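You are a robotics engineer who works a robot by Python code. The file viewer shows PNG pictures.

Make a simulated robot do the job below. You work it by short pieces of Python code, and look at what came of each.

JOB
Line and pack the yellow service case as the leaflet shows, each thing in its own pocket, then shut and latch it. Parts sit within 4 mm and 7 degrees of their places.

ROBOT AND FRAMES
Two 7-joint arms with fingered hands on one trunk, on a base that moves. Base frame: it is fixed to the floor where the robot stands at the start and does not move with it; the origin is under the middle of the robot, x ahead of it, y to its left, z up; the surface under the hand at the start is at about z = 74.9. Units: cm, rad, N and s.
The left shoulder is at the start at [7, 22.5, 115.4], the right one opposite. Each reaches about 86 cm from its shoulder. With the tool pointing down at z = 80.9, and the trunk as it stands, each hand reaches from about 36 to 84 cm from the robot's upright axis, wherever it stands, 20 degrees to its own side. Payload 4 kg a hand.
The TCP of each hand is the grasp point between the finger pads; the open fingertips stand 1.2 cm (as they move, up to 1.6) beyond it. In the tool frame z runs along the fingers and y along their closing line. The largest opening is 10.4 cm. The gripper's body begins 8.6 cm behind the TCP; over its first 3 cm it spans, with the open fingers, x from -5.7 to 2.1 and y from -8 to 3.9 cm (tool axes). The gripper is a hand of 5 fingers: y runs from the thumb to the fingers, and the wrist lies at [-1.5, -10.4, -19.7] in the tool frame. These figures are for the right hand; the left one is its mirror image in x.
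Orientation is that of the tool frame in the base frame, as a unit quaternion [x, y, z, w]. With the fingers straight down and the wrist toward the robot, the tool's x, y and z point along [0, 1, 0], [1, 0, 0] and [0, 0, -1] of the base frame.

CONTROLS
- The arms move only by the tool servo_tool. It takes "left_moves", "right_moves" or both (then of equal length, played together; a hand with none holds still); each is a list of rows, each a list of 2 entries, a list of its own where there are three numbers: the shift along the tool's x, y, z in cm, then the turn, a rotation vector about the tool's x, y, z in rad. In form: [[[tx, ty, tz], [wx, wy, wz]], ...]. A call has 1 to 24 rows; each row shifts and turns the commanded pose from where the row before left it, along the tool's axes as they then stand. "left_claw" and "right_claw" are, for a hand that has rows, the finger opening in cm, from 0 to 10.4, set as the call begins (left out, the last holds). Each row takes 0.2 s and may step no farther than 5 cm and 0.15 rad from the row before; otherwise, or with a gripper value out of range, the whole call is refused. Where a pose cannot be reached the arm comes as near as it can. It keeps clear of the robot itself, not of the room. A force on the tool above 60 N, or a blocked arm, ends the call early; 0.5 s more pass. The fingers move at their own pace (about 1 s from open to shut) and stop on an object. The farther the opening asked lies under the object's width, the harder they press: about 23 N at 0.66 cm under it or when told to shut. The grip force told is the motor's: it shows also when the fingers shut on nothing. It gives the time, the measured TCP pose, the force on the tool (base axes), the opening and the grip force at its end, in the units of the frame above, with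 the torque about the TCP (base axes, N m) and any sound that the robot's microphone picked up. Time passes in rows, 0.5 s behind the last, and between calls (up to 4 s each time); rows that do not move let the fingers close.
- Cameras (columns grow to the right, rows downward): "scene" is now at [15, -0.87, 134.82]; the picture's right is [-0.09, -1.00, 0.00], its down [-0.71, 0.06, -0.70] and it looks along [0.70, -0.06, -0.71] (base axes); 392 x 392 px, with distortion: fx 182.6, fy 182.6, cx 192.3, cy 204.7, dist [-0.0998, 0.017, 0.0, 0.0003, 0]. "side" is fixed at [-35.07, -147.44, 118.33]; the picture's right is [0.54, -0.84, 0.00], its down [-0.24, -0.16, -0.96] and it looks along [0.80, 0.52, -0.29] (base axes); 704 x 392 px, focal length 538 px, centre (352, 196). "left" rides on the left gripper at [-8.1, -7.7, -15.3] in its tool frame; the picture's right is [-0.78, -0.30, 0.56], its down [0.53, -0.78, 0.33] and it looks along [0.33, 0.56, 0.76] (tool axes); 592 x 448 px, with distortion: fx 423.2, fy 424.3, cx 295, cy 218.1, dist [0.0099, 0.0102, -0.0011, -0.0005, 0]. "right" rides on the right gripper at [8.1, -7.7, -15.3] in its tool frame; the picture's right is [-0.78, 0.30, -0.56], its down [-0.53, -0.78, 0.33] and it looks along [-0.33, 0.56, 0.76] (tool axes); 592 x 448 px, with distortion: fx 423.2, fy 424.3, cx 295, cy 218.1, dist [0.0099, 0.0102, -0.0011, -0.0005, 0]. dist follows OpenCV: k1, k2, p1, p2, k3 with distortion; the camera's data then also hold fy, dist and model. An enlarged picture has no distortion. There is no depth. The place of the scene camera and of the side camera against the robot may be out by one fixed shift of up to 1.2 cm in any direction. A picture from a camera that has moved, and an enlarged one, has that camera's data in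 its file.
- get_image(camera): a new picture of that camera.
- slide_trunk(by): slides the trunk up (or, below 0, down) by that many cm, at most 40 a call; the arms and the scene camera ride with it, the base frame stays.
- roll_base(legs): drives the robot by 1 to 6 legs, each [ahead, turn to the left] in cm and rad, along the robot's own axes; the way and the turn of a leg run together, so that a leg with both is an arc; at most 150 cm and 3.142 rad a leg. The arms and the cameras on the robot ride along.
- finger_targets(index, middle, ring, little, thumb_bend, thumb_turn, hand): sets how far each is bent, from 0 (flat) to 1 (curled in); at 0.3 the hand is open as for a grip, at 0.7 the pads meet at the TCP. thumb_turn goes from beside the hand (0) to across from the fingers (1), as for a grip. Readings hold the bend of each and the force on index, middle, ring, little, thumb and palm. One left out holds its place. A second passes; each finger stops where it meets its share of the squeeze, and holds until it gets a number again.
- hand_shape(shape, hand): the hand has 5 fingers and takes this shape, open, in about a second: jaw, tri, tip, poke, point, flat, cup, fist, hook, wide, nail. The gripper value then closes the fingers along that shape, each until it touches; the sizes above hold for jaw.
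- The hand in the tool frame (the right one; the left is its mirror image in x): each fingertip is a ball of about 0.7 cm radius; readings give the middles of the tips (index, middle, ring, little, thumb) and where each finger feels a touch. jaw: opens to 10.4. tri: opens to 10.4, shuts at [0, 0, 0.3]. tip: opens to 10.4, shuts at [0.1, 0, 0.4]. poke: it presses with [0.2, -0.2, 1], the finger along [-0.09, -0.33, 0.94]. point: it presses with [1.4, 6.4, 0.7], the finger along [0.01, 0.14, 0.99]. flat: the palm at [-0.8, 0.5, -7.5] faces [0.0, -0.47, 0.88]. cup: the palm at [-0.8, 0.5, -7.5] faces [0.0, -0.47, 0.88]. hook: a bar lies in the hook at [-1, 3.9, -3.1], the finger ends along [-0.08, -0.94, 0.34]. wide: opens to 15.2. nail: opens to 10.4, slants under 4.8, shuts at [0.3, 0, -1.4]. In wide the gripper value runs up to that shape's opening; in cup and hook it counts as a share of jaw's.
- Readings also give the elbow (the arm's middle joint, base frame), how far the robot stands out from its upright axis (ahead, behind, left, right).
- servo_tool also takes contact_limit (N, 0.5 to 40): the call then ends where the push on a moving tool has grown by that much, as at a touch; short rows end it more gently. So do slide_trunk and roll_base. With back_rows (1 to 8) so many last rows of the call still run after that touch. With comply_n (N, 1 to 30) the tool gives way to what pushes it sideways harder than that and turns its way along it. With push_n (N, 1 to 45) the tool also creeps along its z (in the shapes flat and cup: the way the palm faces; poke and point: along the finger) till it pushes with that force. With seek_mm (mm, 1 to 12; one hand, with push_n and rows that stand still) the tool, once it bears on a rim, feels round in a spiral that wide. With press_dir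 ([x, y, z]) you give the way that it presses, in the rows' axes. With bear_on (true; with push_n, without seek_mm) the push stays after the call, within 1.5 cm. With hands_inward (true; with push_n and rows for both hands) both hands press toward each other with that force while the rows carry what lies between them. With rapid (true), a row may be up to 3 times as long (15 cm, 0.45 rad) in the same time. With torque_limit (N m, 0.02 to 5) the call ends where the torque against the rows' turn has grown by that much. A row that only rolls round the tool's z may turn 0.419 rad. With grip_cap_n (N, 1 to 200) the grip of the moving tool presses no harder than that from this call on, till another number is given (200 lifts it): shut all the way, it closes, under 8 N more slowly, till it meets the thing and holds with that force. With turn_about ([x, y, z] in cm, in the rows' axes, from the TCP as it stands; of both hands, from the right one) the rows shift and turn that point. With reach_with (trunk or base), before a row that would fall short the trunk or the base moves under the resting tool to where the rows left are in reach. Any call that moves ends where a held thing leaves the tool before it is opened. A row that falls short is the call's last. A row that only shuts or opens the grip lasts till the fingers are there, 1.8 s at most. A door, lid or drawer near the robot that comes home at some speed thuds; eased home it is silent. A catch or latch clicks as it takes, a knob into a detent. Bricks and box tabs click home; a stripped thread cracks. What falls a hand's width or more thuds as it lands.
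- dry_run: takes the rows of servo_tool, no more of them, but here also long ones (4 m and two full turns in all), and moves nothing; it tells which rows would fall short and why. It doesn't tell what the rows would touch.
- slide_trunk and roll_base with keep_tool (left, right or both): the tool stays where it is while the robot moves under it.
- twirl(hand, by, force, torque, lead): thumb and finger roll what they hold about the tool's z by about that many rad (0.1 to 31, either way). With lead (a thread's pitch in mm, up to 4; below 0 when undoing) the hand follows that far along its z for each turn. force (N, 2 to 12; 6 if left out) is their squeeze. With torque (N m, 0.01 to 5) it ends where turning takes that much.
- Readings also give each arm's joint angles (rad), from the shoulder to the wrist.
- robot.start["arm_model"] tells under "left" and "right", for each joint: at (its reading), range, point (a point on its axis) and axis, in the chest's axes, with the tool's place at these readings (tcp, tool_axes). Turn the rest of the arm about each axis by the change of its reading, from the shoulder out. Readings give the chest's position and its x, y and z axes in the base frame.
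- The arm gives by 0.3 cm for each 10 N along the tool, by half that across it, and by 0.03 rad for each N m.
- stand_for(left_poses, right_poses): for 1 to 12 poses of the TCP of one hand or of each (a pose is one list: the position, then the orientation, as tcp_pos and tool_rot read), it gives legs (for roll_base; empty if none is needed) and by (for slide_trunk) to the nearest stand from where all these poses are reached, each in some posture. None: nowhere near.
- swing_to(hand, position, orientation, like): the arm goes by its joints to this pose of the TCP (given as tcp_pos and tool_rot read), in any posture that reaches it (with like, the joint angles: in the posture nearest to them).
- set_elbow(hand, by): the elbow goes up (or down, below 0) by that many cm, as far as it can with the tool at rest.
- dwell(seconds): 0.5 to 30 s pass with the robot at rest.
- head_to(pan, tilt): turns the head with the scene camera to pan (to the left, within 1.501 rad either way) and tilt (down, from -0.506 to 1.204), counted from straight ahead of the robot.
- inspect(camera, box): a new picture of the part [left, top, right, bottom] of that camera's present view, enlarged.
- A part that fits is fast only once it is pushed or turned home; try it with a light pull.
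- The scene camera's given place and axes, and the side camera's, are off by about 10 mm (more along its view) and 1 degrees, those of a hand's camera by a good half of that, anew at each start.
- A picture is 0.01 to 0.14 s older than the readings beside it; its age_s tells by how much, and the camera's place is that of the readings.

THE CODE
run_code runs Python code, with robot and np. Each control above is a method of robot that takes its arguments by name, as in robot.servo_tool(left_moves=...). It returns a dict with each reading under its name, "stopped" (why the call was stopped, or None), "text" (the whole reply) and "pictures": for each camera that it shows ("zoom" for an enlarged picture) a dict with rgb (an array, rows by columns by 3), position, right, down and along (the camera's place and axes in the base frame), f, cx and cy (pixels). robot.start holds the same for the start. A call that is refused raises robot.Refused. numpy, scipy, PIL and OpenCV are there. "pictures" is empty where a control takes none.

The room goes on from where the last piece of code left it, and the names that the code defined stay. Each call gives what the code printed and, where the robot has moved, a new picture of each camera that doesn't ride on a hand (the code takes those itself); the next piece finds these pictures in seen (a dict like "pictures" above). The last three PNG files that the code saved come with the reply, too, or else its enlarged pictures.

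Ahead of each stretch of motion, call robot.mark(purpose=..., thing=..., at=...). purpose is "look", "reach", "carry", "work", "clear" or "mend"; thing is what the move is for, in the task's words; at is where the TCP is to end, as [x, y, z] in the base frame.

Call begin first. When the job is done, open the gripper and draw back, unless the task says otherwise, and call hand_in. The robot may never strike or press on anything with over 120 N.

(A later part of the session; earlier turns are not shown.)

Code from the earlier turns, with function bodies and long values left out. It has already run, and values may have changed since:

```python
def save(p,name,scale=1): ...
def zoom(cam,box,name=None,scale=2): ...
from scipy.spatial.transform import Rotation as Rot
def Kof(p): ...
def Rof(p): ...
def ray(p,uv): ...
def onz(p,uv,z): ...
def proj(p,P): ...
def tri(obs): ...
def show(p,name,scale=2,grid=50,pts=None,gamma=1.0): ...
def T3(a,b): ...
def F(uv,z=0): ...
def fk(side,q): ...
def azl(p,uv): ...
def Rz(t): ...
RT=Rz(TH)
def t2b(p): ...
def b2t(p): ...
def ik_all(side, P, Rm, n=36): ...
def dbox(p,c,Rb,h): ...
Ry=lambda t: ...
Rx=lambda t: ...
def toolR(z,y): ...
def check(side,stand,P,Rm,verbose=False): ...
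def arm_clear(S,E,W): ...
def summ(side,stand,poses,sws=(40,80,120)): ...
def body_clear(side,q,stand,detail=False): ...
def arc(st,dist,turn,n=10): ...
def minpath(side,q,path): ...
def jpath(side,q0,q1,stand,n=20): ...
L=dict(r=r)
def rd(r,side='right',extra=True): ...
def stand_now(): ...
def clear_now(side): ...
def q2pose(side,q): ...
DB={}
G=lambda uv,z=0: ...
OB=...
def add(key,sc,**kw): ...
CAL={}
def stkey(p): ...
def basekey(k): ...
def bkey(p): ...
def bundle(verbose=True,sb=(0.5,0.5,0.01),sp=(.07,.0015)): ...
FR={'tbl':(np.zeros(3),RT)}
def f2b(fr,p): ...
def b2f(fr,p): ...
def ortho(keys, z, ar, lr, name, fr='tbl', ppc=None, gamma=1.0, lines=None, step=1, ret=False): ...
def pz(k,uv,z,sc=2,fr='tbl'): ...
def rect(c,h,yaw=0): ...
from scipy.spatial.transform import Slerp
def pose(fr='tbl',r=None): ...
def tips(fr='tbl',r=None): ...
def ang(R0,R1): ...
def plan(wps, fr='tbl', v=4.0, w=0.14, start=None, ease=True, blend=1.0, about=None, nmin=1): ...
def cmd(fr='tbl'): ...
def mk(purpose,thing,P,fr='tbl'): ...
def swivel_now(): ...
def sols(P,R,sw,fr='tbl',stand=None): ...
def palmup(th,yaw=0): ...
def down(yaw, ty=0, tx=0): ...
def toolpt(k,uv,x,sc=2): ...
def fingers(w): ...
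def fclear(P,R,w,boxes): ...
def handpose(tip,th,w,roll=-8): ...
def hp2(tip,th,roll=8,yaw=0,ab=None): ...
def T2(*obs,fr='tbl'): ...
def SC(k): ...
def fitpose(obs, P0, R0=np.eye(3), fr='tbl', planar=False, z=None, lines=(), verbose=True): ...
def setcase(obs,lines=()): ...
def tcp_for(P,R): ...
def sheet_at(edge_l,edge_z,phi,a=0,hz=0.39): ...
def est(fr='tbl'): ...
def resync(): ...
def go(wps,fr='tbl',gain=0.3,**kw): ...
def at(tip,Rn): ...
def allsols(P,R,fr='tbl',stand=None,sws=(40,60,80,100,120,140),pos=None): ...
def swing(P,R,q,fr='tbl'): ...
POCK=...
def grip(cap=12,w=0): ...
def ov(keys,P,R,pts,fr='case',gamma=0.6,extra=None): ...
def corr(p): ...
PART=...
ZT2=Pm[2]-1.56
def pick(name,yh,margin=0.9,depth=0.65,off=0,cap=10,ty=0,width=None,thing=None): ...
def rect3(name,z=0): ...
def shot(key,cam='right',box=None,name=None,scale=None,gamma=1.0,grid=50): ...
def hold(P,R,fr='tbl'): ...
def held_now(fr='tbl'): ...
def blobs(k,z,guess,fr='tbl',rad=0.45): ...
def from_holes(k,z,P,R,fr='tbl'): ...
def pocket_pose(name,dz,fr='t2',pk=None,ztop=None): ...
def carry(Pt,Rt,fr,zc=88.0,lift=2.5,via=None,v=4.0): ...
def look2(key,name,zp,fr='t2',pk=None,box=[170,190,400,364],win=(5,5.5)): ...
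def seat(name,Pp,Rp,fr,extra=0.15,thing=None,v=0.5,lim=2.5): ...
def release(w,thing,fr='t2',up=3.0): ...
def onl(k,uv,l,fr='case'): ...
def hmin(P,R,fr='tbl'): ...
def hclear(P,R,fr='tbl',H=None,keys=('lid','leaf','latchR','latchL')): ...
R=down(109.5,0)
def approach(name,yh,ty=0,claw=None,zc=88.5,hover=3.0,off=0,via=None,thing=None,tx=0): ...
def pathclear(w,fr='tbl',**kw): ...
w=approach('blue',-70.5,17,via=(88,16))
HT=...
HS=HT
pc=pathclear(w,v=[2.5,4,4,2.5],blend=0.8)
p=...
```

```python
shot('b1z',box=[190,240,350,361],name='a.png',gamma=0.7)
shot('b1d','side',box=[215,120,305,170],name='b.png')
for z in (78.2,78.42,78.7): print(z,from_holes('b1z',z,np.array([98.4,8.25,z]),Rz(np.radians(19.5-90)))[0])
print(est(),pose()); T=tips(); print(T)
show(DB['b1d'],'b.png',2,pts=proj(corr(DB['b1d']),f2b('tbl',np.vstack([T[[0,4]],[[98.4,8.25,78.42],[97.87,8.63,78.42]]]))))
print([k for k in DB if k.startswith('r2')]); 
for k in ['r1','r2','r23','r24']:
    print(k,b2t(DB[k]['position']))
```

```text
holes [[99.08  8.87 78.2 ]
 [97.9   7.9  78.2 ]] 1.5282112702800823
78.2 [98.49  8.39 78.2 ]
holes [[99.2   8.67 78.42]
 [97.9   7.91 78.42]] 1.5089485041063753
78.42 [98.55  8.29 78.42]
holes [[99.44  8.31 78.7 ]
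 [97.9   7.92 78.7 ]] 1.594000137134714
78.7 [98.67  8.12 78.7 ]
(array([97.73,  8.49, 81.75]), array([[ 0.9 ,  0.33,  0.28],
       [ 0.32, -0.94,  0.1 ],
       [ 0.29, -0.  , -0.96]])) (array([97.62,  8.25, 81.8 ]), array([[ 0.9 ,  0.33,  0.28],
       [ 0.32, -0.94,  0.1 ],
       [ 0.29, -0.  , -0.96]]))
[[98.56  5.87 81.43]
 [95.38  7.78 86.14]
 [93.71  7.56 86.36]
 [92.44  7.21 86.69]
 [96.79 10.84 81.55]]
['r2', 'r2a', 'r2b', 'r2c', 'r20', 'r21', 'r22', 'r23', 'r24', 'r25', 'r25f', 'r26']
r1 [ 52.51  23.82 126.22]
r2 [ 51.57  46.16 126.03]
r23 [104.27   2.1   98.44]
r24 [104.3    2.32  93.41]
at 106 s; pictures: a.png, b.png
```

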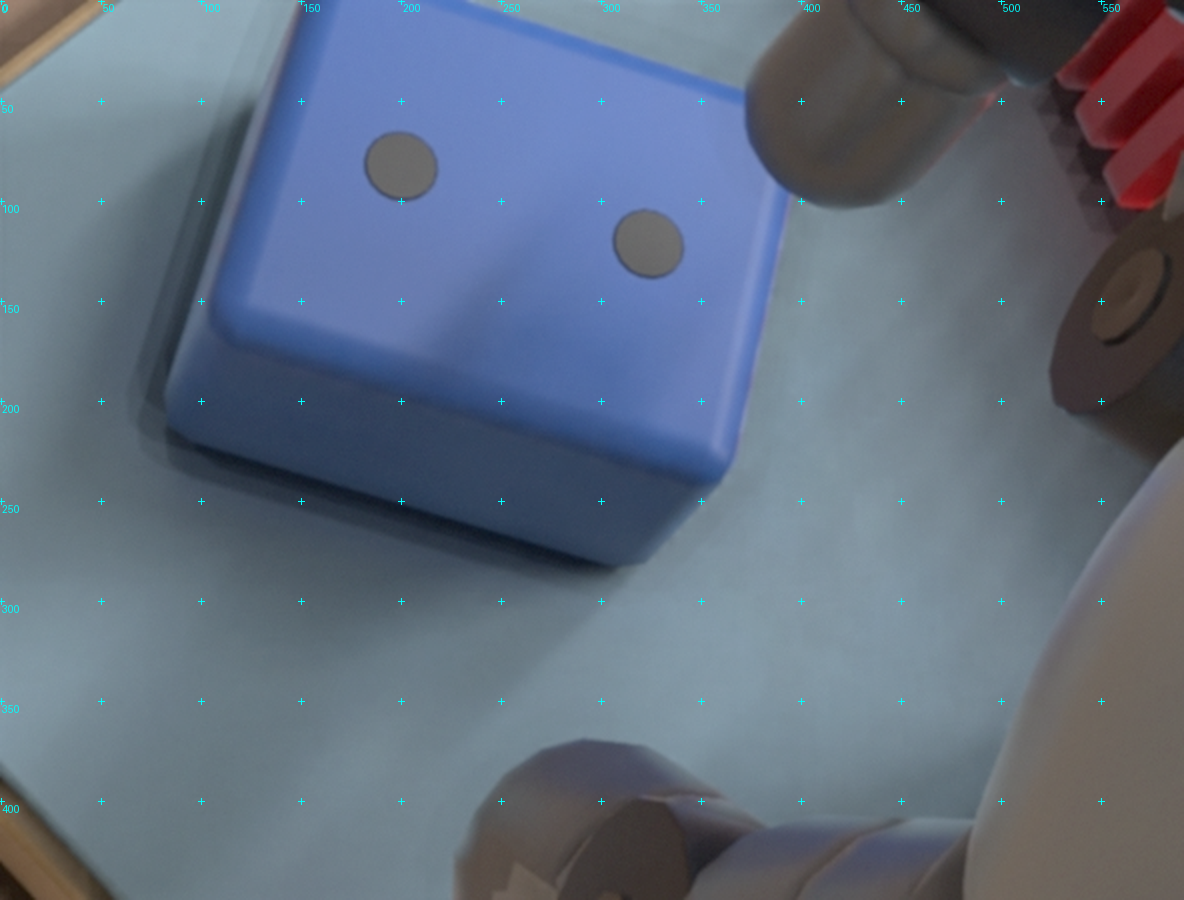

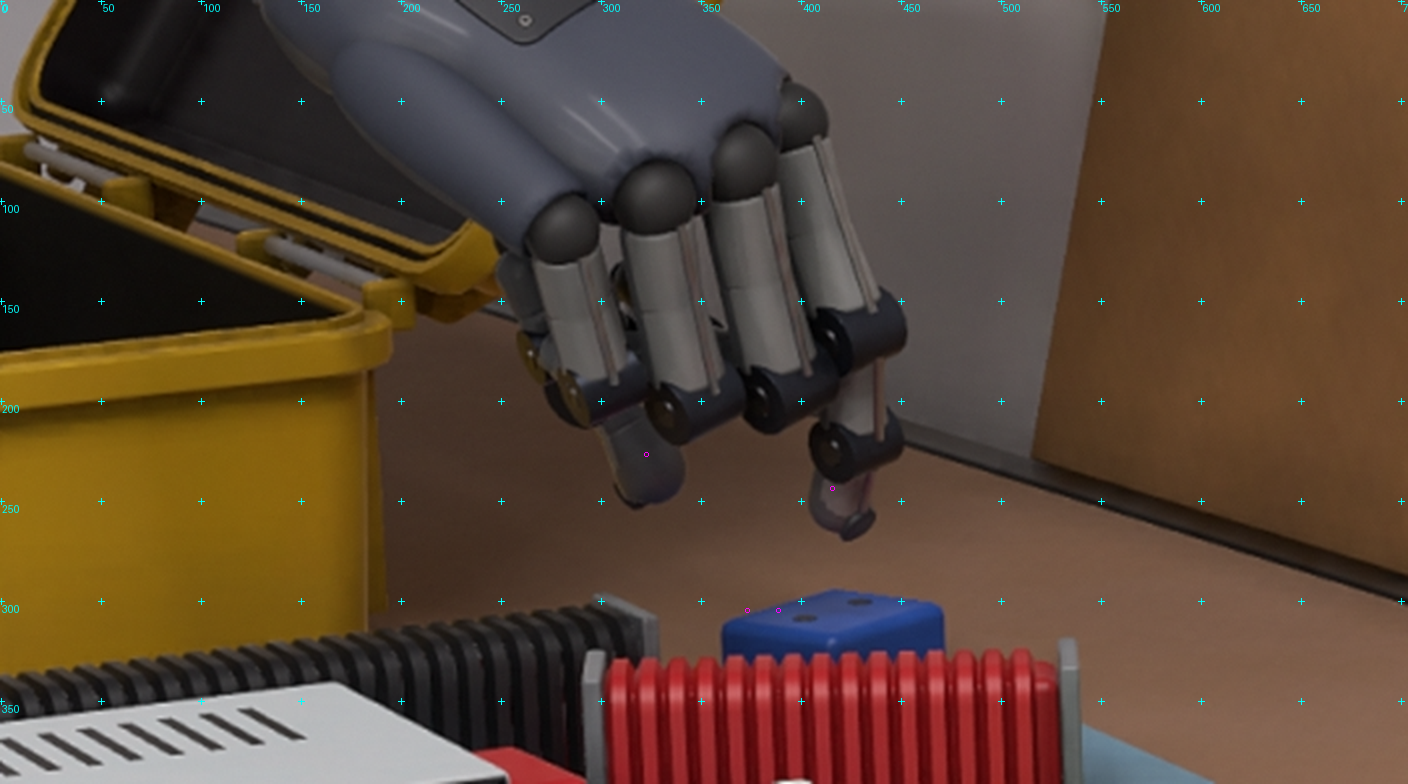

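```python
r=robot.get_image(camera='right'); print({k:v for k,v in r.items() if k not in('pictures',)}); 
shot('b2',name='a.png',gamma=0.8)
print('side before',pz('lidD',(1173,673),78.42),'now',pz('b1d',(833,610),78.42))
for k in ['b1','b1z','b2']: print(k,b2t(DB[k]['raw'][0]),DB[k].get('age_s'))
shot('b2s','scene',box=[240,180,310,250],name='b.png')
print('scene before',pz('lidS',(872,934),78.42,2.5),pz('lidS',(885,966),78.42,2.5))
```

```text
{'stopped': None, 'text': 'taken', 'taken': ''}
side before [98.37  8.92 78.42] now [99.36  7.6  78.42]
b1 [98.32 16.45 98.76] 0.046
b1z [98.31 16.46 98.76] 0.023
b2 [98.31 16.46 98.76] 0.023
scene before [98.78  8.95 78.42] [96.95  8.3  78.42]
at 106 s; pictures: a.png, b.png
```

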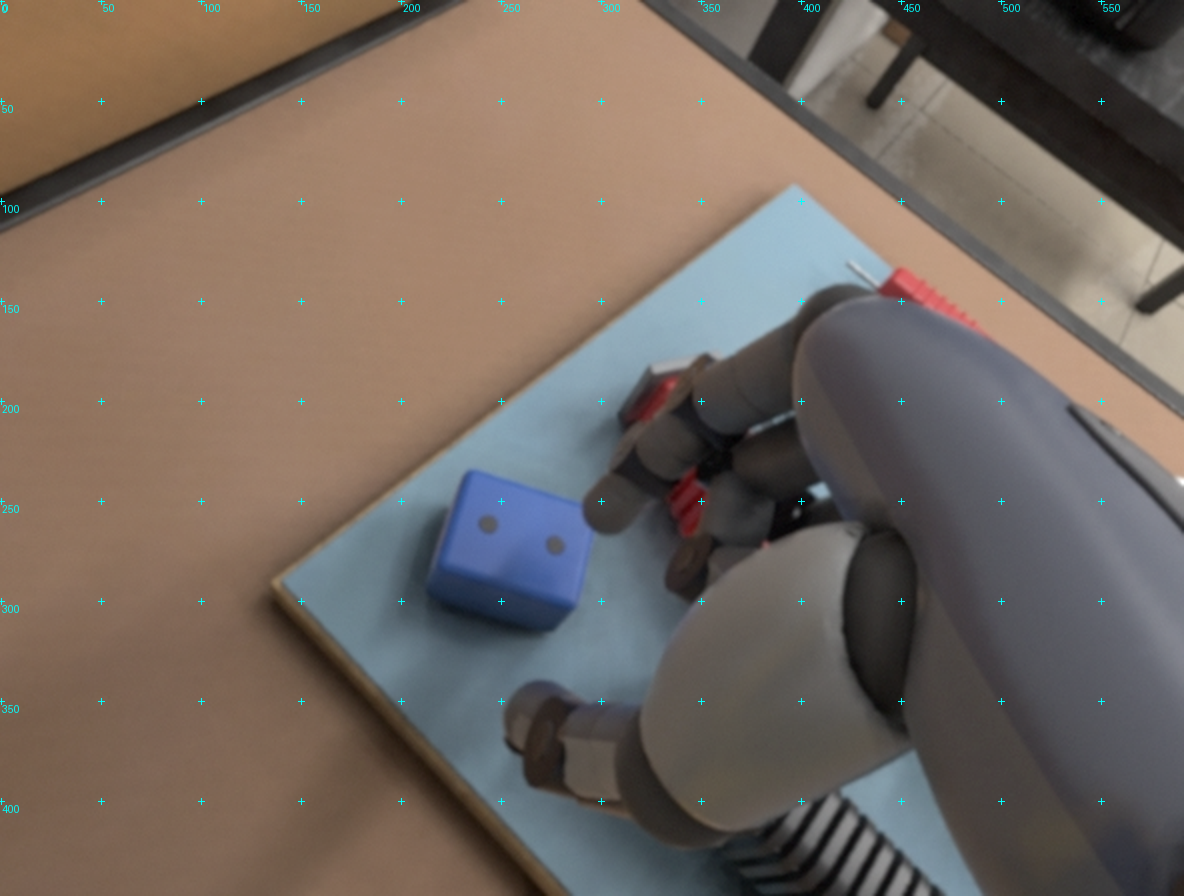

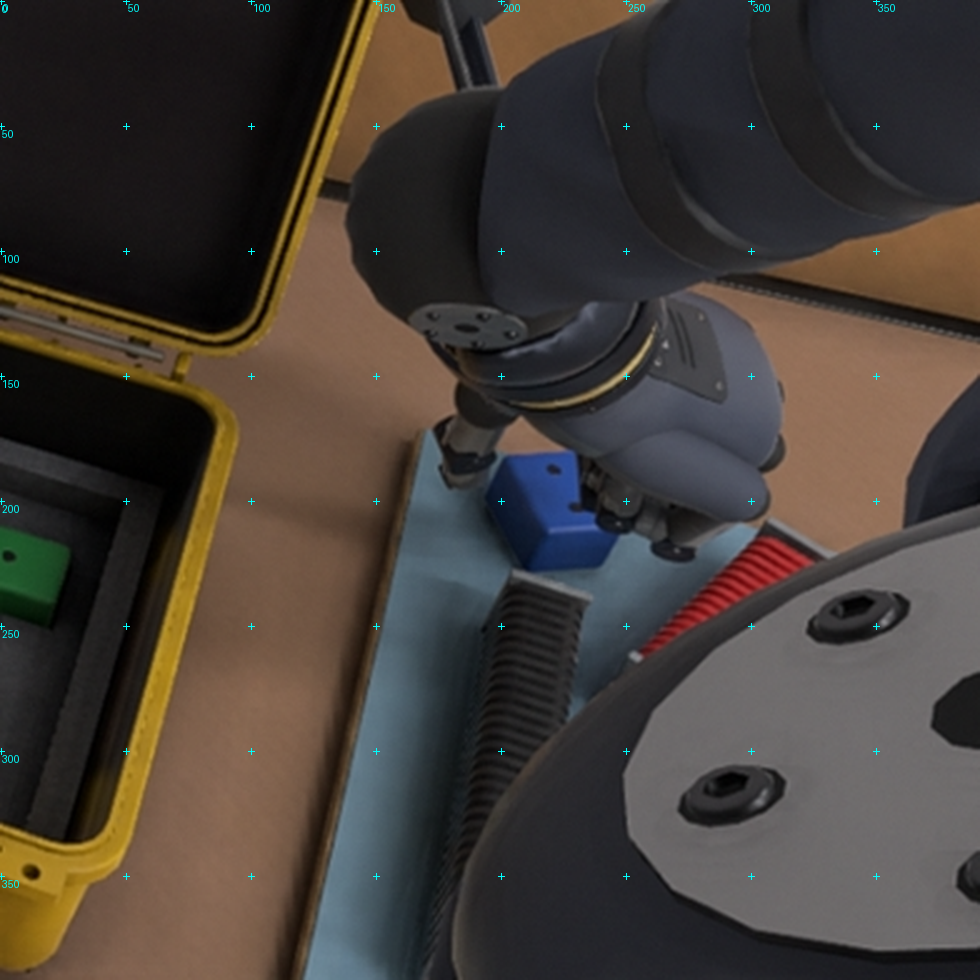

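```python
print(T2(('b1z',(401,165)),('b1d',(860,602)),('b2s',(554,469))),T2(('b1z',(648,243)),('b1d',(805,618)),('b2s',(576,507))))
h=np.array([pz('b1z',(401,165),78.42),pz('b1z',(648,243),78.42)]); d=h[0]-h[1]; print(h,h.mean(0),np.linalg.norm(d),np.degrees(np.arctan2(d[1],d[0])))
PART['blue']['c']=tuple(h.mean(0)[:2]); PART['blue']['hd']=np.degrees(np.arctan2(d[1],d[0]))
p=PART['blue']; shot('b3'); ortho('b3',p['top'],(p['c'][0]-6,p['c'][0]+6),(p['c'][1]-7,p['c'][1]+5),'c.png',ppc=70,lines=[rect(p['c'],np.array([p['L'],p['W']])/2,p['hd'])])
ortho('r23',79,(88,104),(-6,13),'a.png',ppc=55,lines=[rect(p['c'],np.array([p['L'],p['W']])/2,p['hd'])])
print(hmin([*p['c'],78],down(p['hd']-90,17)))
```

```text
(array([100.52,   7.38,  78.72]), [0.44, 0.6, 0.24]) (array([98.81,  6.56, 78.72]), [0.47, 0.63, 0.25])
[[101.     7.16  78.42]
 [ 99.3    6.33  78.42]] [100.15   6.74  78.42] 1.8984001052852217 25.897138549646197
{'lid': (2.0, 6), 'leaf': (30.6, 7), 'latchR': (11.3, 6), 'latchL': (25.1, 6)}
at 106 s; pictures: c.png, a.png
```

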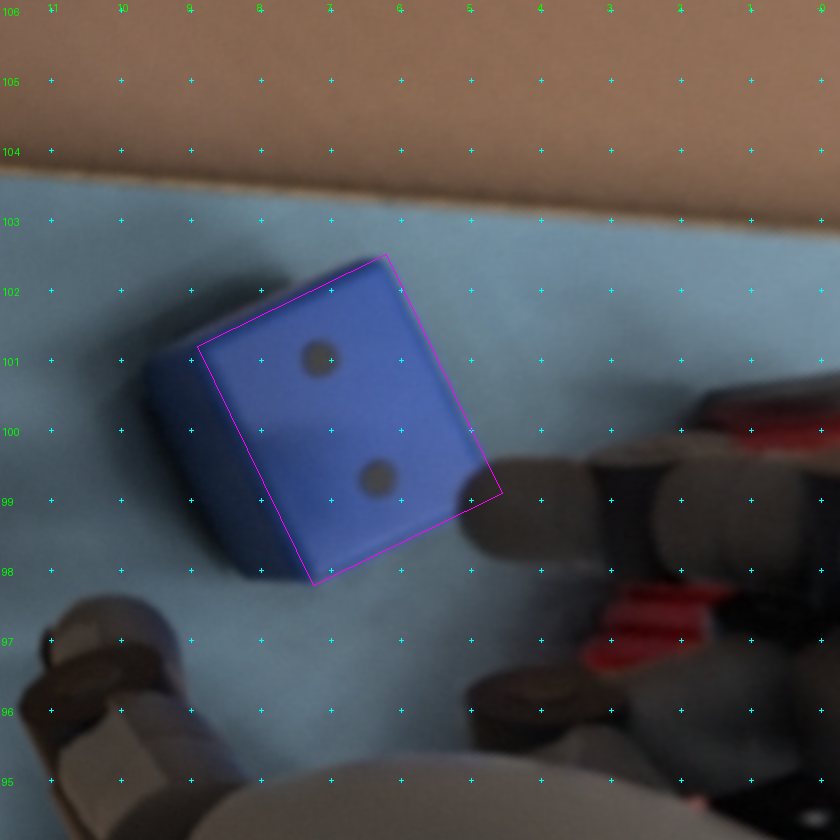

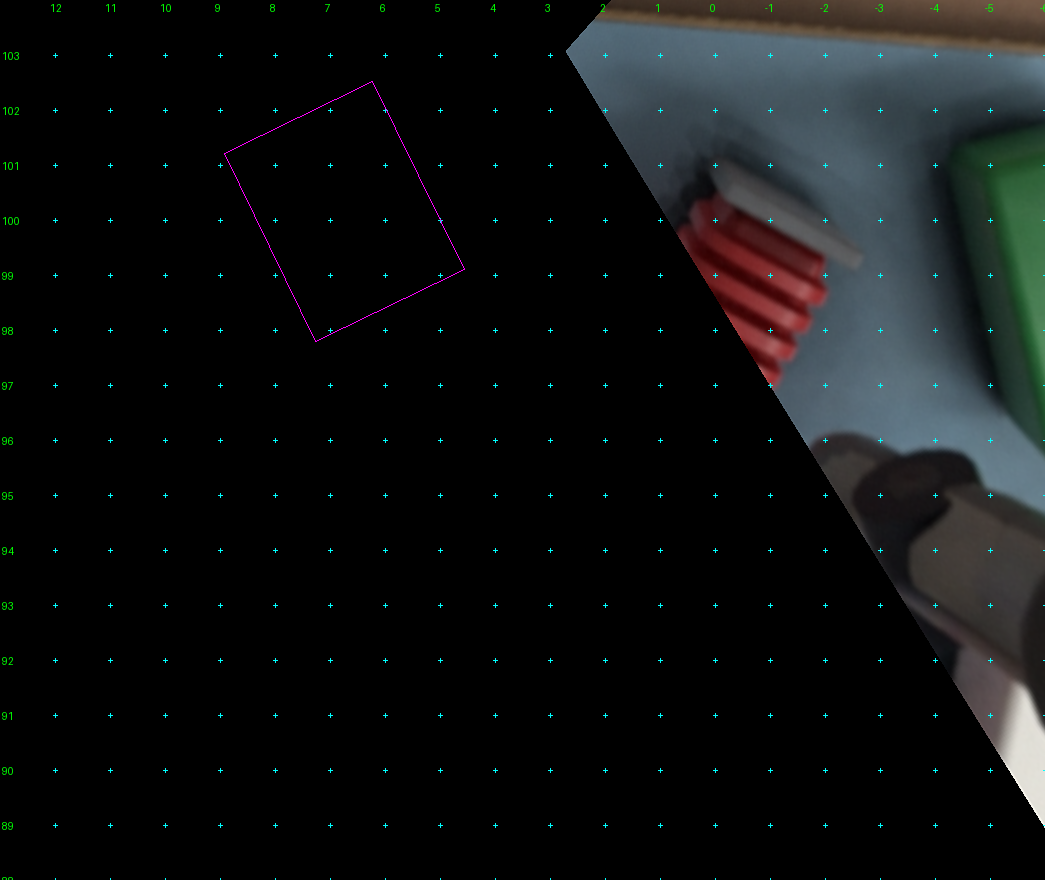

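```python
print('side+scene',T2(('b1d',(860,602)),('b2s',(554,469))),T2(('b1d',(805,618)),('b2s',(576,507))))
print('mat corner hand',pz('b2',(279,581),75.78),'scene',pz('b2s',(425,431),75.78,2.5),pz('lidS',(815,880),75.78,2.5))
print('mat corner R hand',pz('b2',(794,184),75.78))
P,R=est(); T=P+np.array(L['r']['right_fingertips'])@R.T
show(DB['b2'],'a.png',2,gamma=0.7,pts=proj(corr(DB['b2']),f2b('tbl',T)))
show(DB['b2s'],'b.png',2.5,gamma=0.7,pts=proj(corr(DB['b2s']),f2b('tbl',T)))
Pf,Rf,_,_=fk('right',L['r']['right_joint angles']); a,l,hd,hz=stand_now(); print('fk',np.array([a,l,hz])+Rz(np.radians(hd))@Pf, P, pose()[0])
print(b2t(DB['b2']['raw'][0]), b2t(DB['b2']['position']), b2t(DB['b1']['raw'][0]))
p=robot.get_image(camera='right')['pictures']['right']; print(np.degrees(Rot.from_matrix(Rof(p).T@Rof(DB['b2'])).as_rotvec()))
print(CAL)
```

```text
side+scene (array([100.13,   7.32,  78.83]), [0.36, 0.36]) (array([98.39,  6.52, 78.85]), [0.37, 0.37])
mat corner hand [104.35  11.24  75.78] scene [104.23  11.14  75.78] [104.26  11.05  75.78]
mat corner R hand [102.24 -16.4   75.78]
fk [97.64  8.39 81.86] [97.73  8.49 81.75] [97.62  8.25 81.8 ]
[98.31 16.46 98.76] [98.27 16.8  98.74] [98.32 16.45 98.76]
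[ 0.17 -0.03 -0.14]
{'scene': array([-0.69,  0.59, -0.39,  0.01, -0.01, -0.  ]), 'side': array([-0.49,  0.49,  1.64,  0.01, -0.01, -0.01]), 'right': array([ 0.06, -0.21, -0.27, -0.  ,  0.  ,  0.01]), 'shift': array([-0.41,  0.4 , -0.54]), 'right(104.2, 27.5, 105.4)': array([ 0.  ,  0.01, -0.07,  0.  ,  0.  , -0.  ]), 'right(38.4, -18.3, 126.0)': array([ 0.  , -0.  ,  0.05, -0.  ,  0.  ,  0.  ]), 'right(57.4, 5.0, 126.2)': array([ 0.01, -0.01, -0.02,  0.  , -0.  , -0.  ]), 'right(64.0, 26.4, 126.0)': array([ 0.  , -0.01, -0.01, -0.  ,  0.  , -0.  ]), 'right(89.8, -11.2, 109.7)': array([ 0.  , -0.03,  0.06, -0.  ,  0.  ,  0.  ]), 'right(91.7, 30.9, 123.9)': array([-0.02,  0.03, -0.03,  0.  ,  0.  ,  0.  ]), 'right(95.4, 40.8, 108.4)': array([ 0.02, -0.  ,  0.05, -0.  , -0.  , -0.  ]), 'scene(14.6, 2.4, 145.8)': array([-0.02, -0.  ,  0.05,  0.  ,  0.  , -0.  ]), 'scene(15.0, -0.9, 134.8)': array([ 0.02, -0.  , -0.02,  0.  ,  0.  , -0.  ]), 'scene(26.9, 12.4, 145.8)': array([-0.01,  0.01, -0.02, -0.  , -0.  ,  0.  ]), 'scene(37.8, 14.6, 145.8)': array([-0.02,  0.01, -0.02,  0.  , -0.  , -0.  ]), 'scene(37.9, 14.6, 145.7)': array([ 0.02, -0.02,  0.01, -0.  , -0.  ,  0.  ]), 'side(-35.1, -147.4, 118.3)': array([ 0.,  0., -0.,  0., -0.,  0.]), 'b0': array([ 0.07,  0.05, -0.  ]), 'b15_4_0.5': array([-0.01, -0.11, -0.  ]), 'b25_10_0.8': array([-0.,  0.,  0.])}
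at 106 s; pictures: a.png, b.png
```

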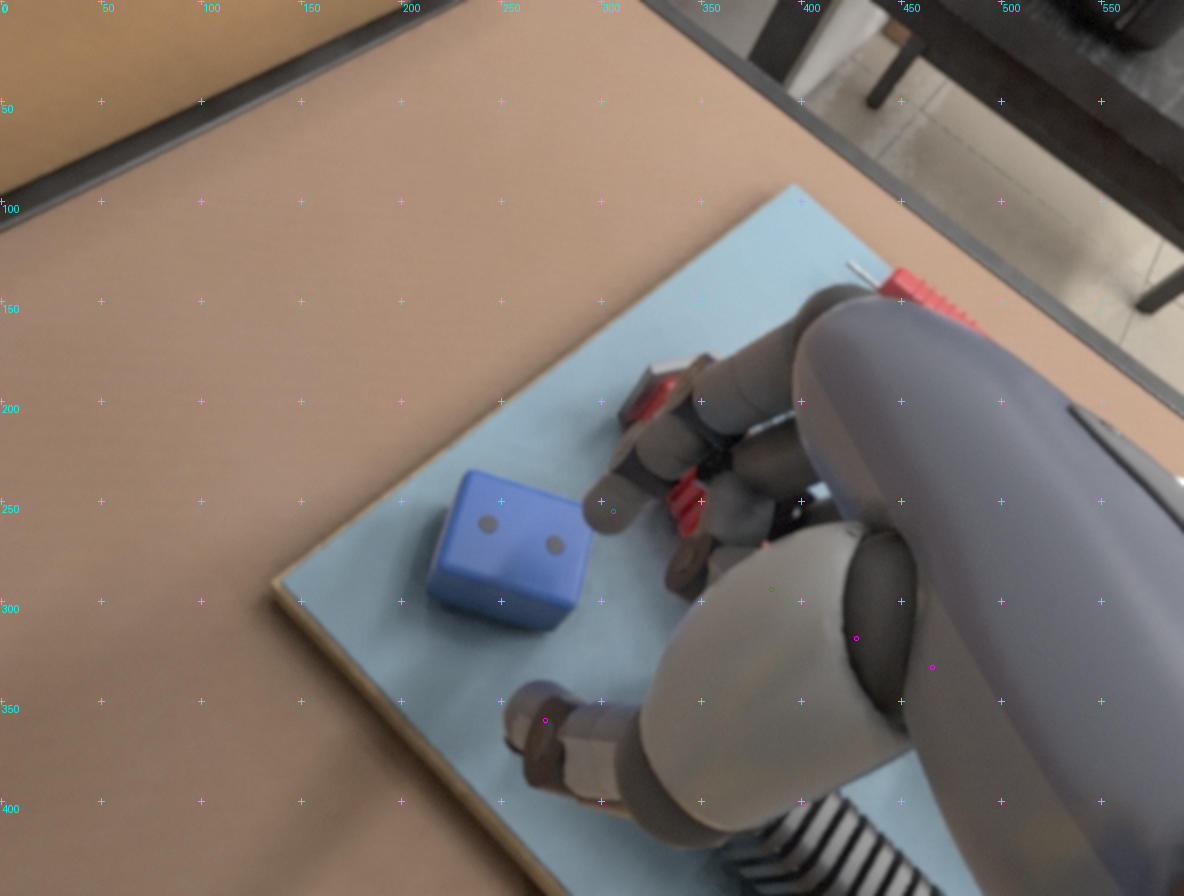

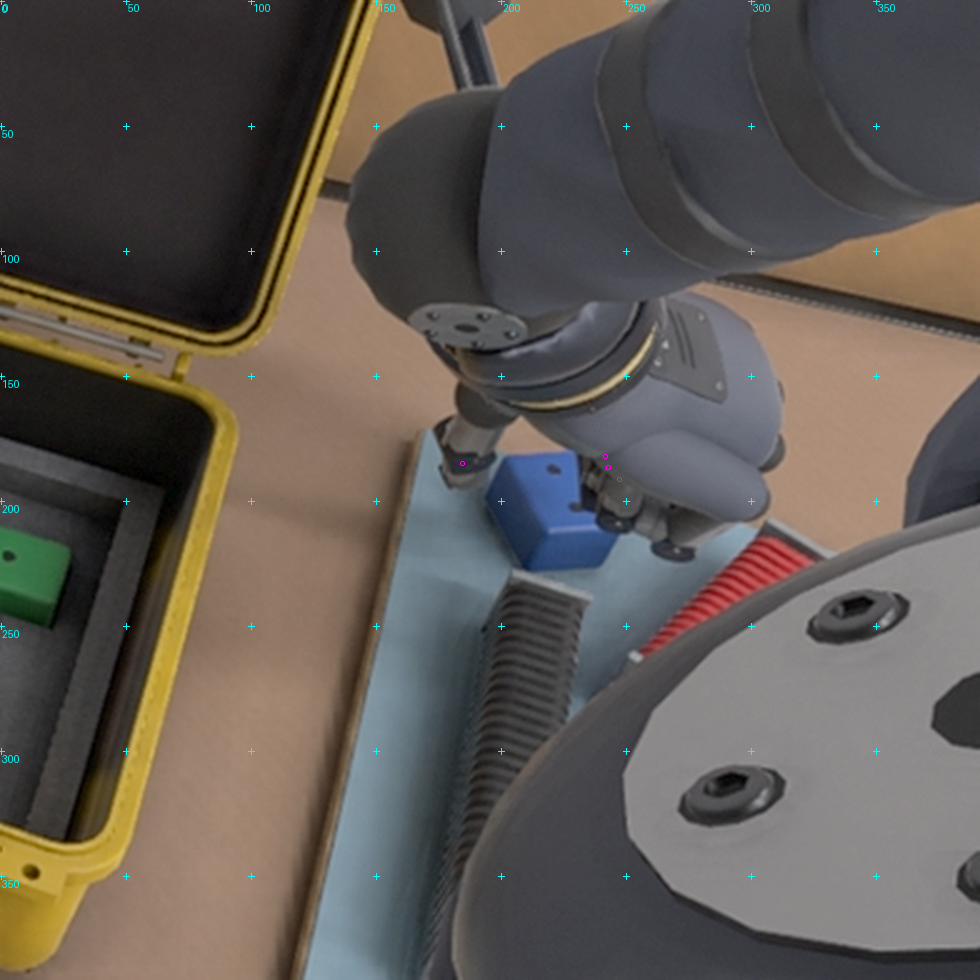

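```python
p=PART['blue']; print(pz('b2s',(554,469),78.42,2.5),pz('b2s',(576,507),78.42,2.5))
for dy in (0,5,10):
  for ty in (5,8,11,14,17):
    print(dy,ty,hclear([*p['c'],78.2],down(p['hd']-90+dy,ty))['lid'])
print(T2(('b1d',(595,655)),('b2s',(634,657))), T2(('b1d',(1068,641)),('b2s',(800,538))))
```

```text
[101.08   7.06  78.42] [99.36  6.24 78.42]
0 5 [14.6 15.7  9.5  6.8  6.5 12.6 -0.8  5.1]
0 8 [14.6 15.8  9.5  6.9  6.7 12.8 -0.2  5.6]
0 11 [14.5 15.8  9.5  7.   7.  12.9  0.5  6.2]
0 14 [14.5 15.9  9.5  7.1  7.3 13.   1.3  6.7]
0 17 [14.5 15.9  9.5  7.2  7.5 13.2  2.1  7.2]
5 5 [14.5 15.6  9.6  7.   6.8 12.6 -0.8  5.6]
5 8 [14.5 15.7  9.6  7.2  7.1 12.8  0.   6.2]
5 11 [14.5 15.7  9.6  7.3  7.4 13.   0.9  6.8]
5 14 [14.5 15.8  9.6  7.4  7.7 13.1  1.7  7.3]
5 17 [14.5 15.8  9.6  7.5  8.  13.3  2.6  7.8]
10 5 [14.4 15.5  9.7  7.3  7.  12.7 -0.4  6.2]
10 8 [14.4 15.5  9.7  7.4  7.4 12.9  0.5  6.8]
10 11 [14.4 15.6  9.7  7.6  7.7 13.   1.4  7.4]
10 14 [14.4 15.7  9.7  7.7  8.1 13.2  2.2  8. ]
10 17 [14.4 15.7  9.7  7.9  8.4 13.4  3.1  8.5]
(array([92.15,  4.36, 79.  ]), [0.01, 0.01]) (array([99.97, -1.19, 79.18]), [0.07, 0.07])
at 106 s; pictures: none, as the robot has not moved
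```

```python
p=PART['blue']; p['c']=(100.18,6.7)
ok=pick('blue',p['hd']-90,margin=0.9,depth=0.55,ty=13)
shot('b4',name='a.png',gamma=0.8); shot('b4d','side',box=[215,120,305,170],name='b.png')
ortho('b4',p['top'],(p['c'][0]-5,p['c'][0]+5),(p['c'][1]-5,p['c'][1]+5),'c.png',ppc=80,lines=[rect(p['c'],np.array([p['L'],p['W']])/2,p['hd'])])
```

```text
t 108.7 stop None | tcp [ 96.55 -27.    78.06] tbl [100.04   6.6   78.06] F [-0.7, -0.1, -0.3] T [0.01, 0.01, -0.03] w 3.92 gf 0.0
   rows 7 tbl [100.04   6.6   78.06] err [-0.08 -0.06 -0.13] rot err [ 0.28 -0.25  0.21]
t 110.0 stop None | tcp [ 96.56 -26.98  78.09] tbl [100.04   6.63  78.09] F [-0.2, -0.5, 0.0] T [-0.03, -0.01, 0.01] w 2.96 gf 9.9
   q [0.71, 1.473, -1.796, 1.162, 1.03, -0.77, 2.639] elb [ 73.92   5.58 122.22] chest [24.46, 10.79, 126.81] ff [8.3, 0.1, 0.1, 0.1, 8.3, 0.0] clear {'lid': (10.0, 1.3), 'table': (18.8, 2.2), 'case': (11.6, 7.4)}
   right_touch [[0.1, 1.67, 0.39], None, None, None, [0.01, -1.49, 0.31]]
   tips [[0.12, 2.08, 0.38], [-0.75, -0.26, -5.14], [-2.29, -0.67, -5.96], [-3.53, -0.85, -6.54], [0.02, -2.11, 0.28]]
at 110 s; pictures: scene, side, a.png, b.png, c.png
```

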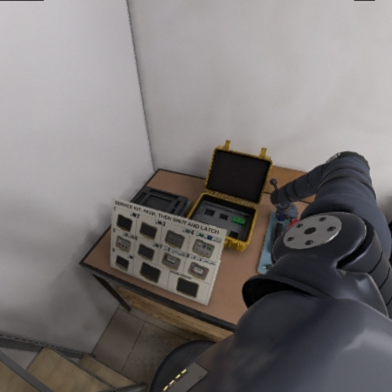

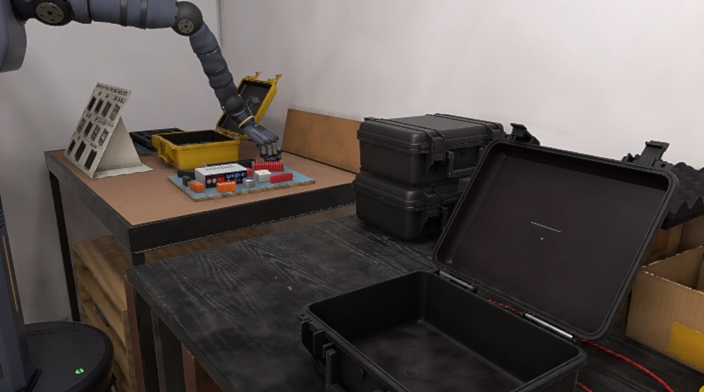

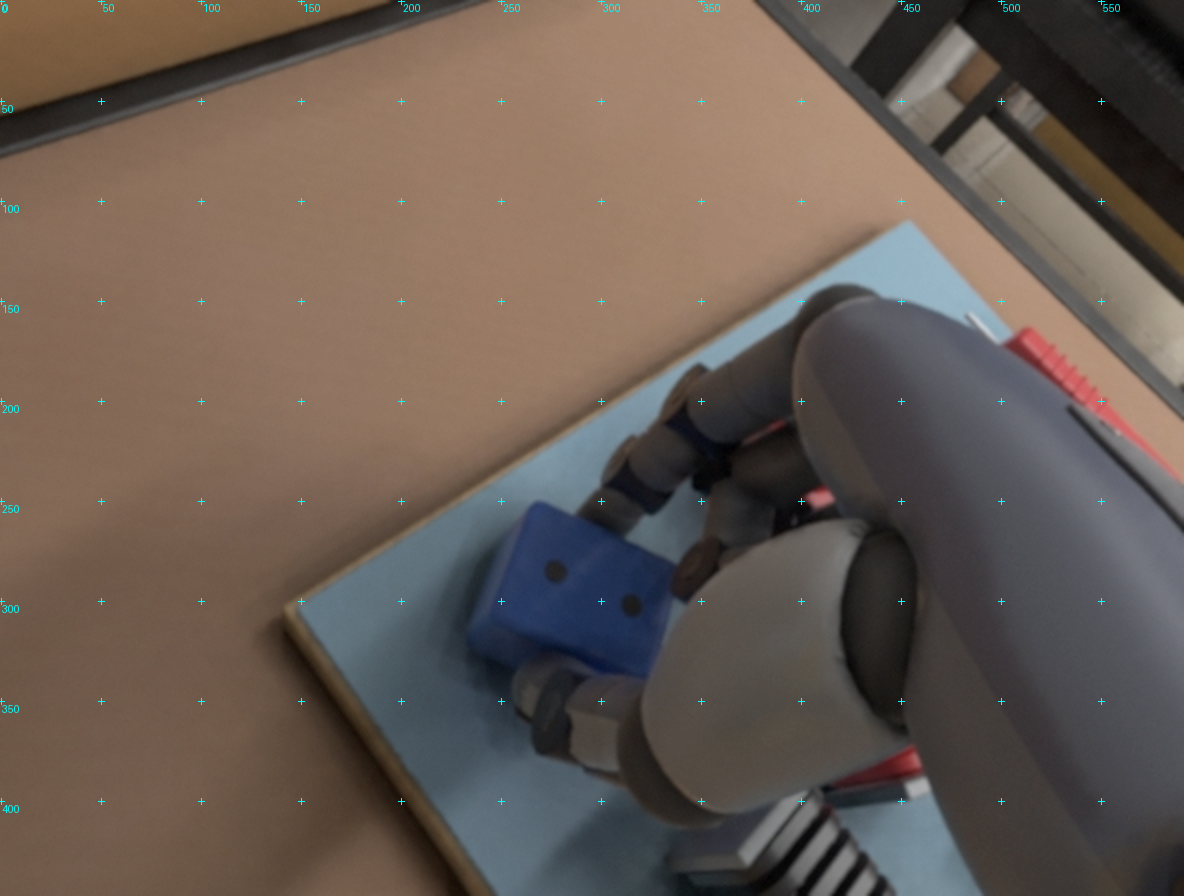

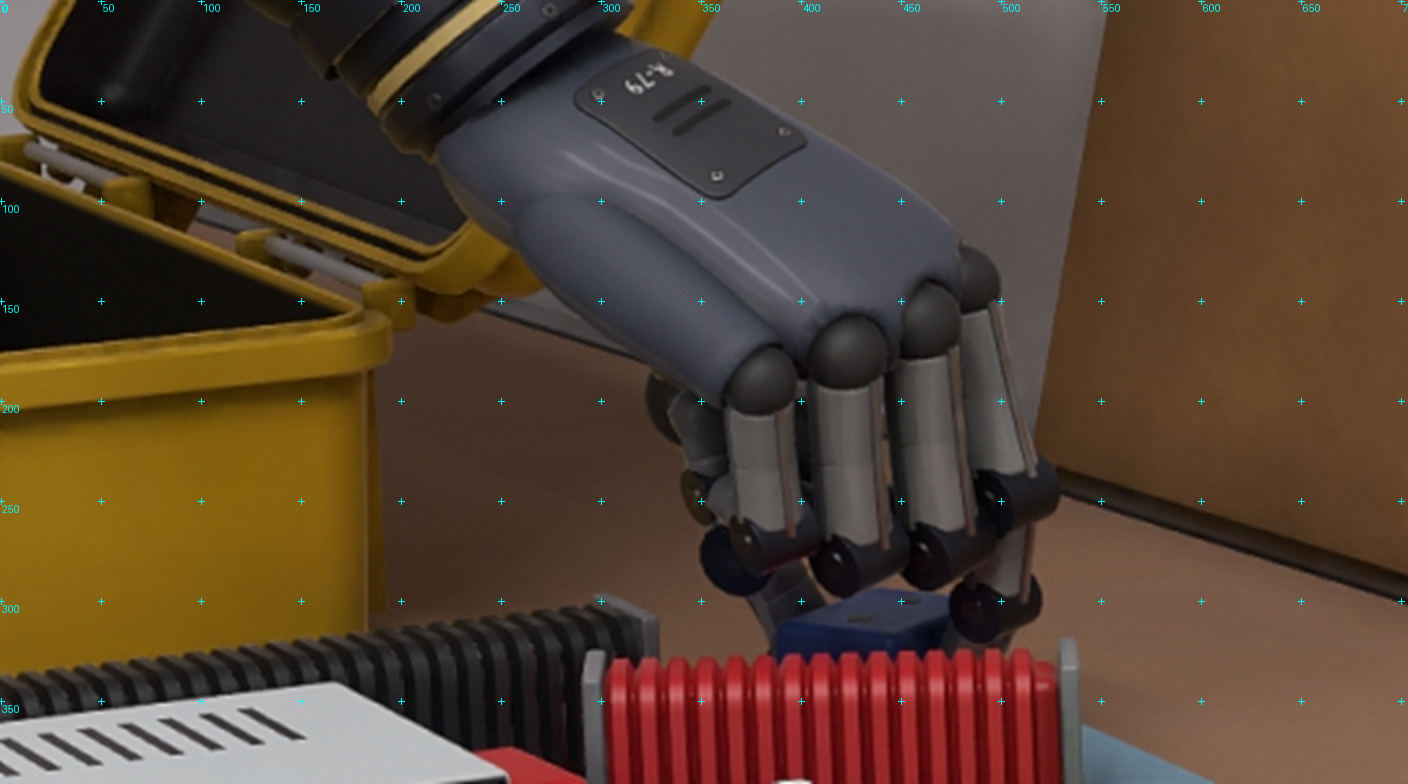

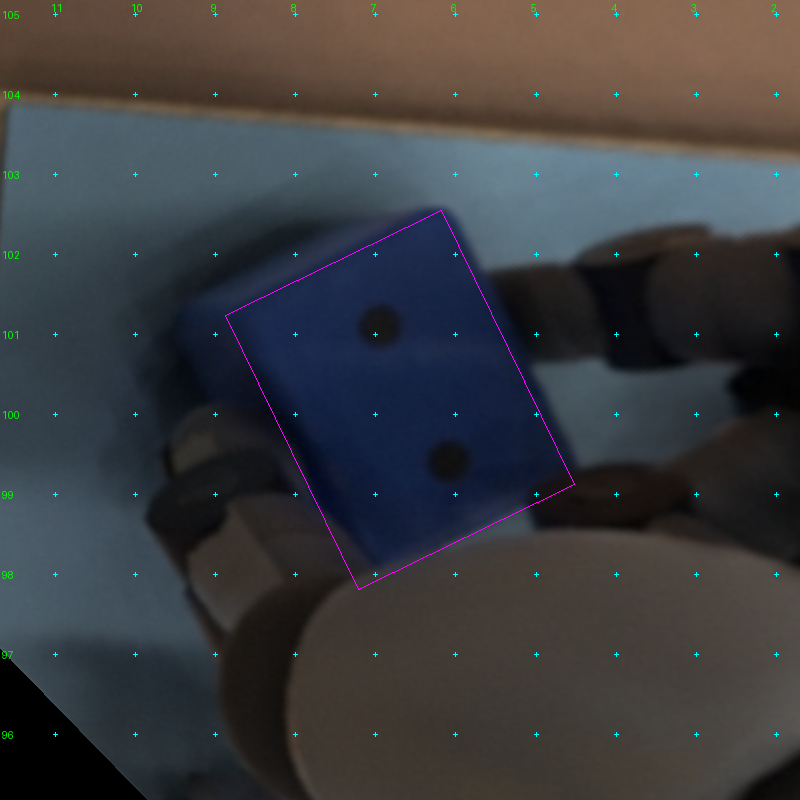

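```python
P,R=from_holes('b4',78.42,np.array([100.26,6.5,78.42]),Rz(np.radians(27-90))); hold(P,R); print(P,np.degrees(Rot.from_matrix(R).as_rotvec()),L['held'])
def carry_w(Pt,Rt,fr,zc=88.0,lift=2.5,via=None):
    P,R=est(); Pe=b2t(f2b(fr,Pt)); Re=RT.T@FR[fr][1]@Rt; sl=Slerp([0,1],Rot.from_matrix([R,Re]))
    m=np.array(via if via is not None else [(P[0]+2*Pe[0])/3,(P[1]+19)/2])
    return [(P+[0,0,lift],R),([*m,zc],sl(0.5).as_matrix()),([Pe[0],Pe[1],zc-0.5],Re),(Pe,Re)]
Pp,Rp=pocket_pose('blue',2.2); Pt,Rt=tcp_for(Pp,Rp); print(Pt,Rt)
w=carry_w(Pt,Rt,'t2',lift=4,via=(90,14)); kw=dict(v=[1.5,4,4,2.5],blend=0.8); pc=pathclear(w,**kw); print(pc)
if min(v[0] for v in pc[1].values())>0.3:
    mk('carry','blue block',tcp_for(*pocket_pose('blue',0))[0],'t2'); go(w,**kw); look2('b5','blue',ZT2); shot('b5s','scene',box=[175,165,270,260],name='c.png',gamma=0.7)
```

```text
holes [[101.1    6.94  78.42]
 [ 99.4    6.08  78.42]] 1.9049237102279797
[100.25   6.51  78.42] [  0.     0.   -63.03] (array([ 0.15,  0.19, -0.24]), array([[ 0.02,  0.97,  0.23],
       [ 1.  , -0.02, -0.  ],
       [ 0.  ,  0.23, -0.97]]))
[ 4.37 -0.06 80.57] [[ 0.02  1.    0.  ]
 [ 0.97 -0.02  0.23]
 [ 0.23 -0.   -0.97]]
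(16, {'lid': (1.1, 6), 'leaf': (14.0, 7), 'latchR': (9.1, 6), 'latchL': (20.0, 5)})
t 113.7 stop None | tcp [95.74  2.19 80.56] tbl [89.58 33.87 80.56] F [0.1, -0.6, 0.3] T [-0.02, -0.01, 0.0] w 2.82 gf 10.1
   q [0.796, 1.415, -1.599, 1.632, 0.401, -0.813, 2.318] elb [ 74.48   7.54 121.73] chest [24.46, 10.8, 126.77] ff [8.3, 0.1, 0.0, 0.0, 8.2, 0.0] clear {'lid': (20.2, 1.4), 'table': (21.3, 4.6), 'case': (12.8, -3.9)}
   right_touch [[-0.03, 1.65, 0.4], None, None, None, [0.0, -1.52, 0.29]]
   rows 16 tbl [89.58 33.87 80.56] err [-0.11  0.09 -0.01] rot err [0.04 0.35 0.  ]
held [ 4.54  0.04 80.83] [0.01 0.11 0.  ]
at 114 s; pictures: scene, side, a.png, b.png, c.png
```

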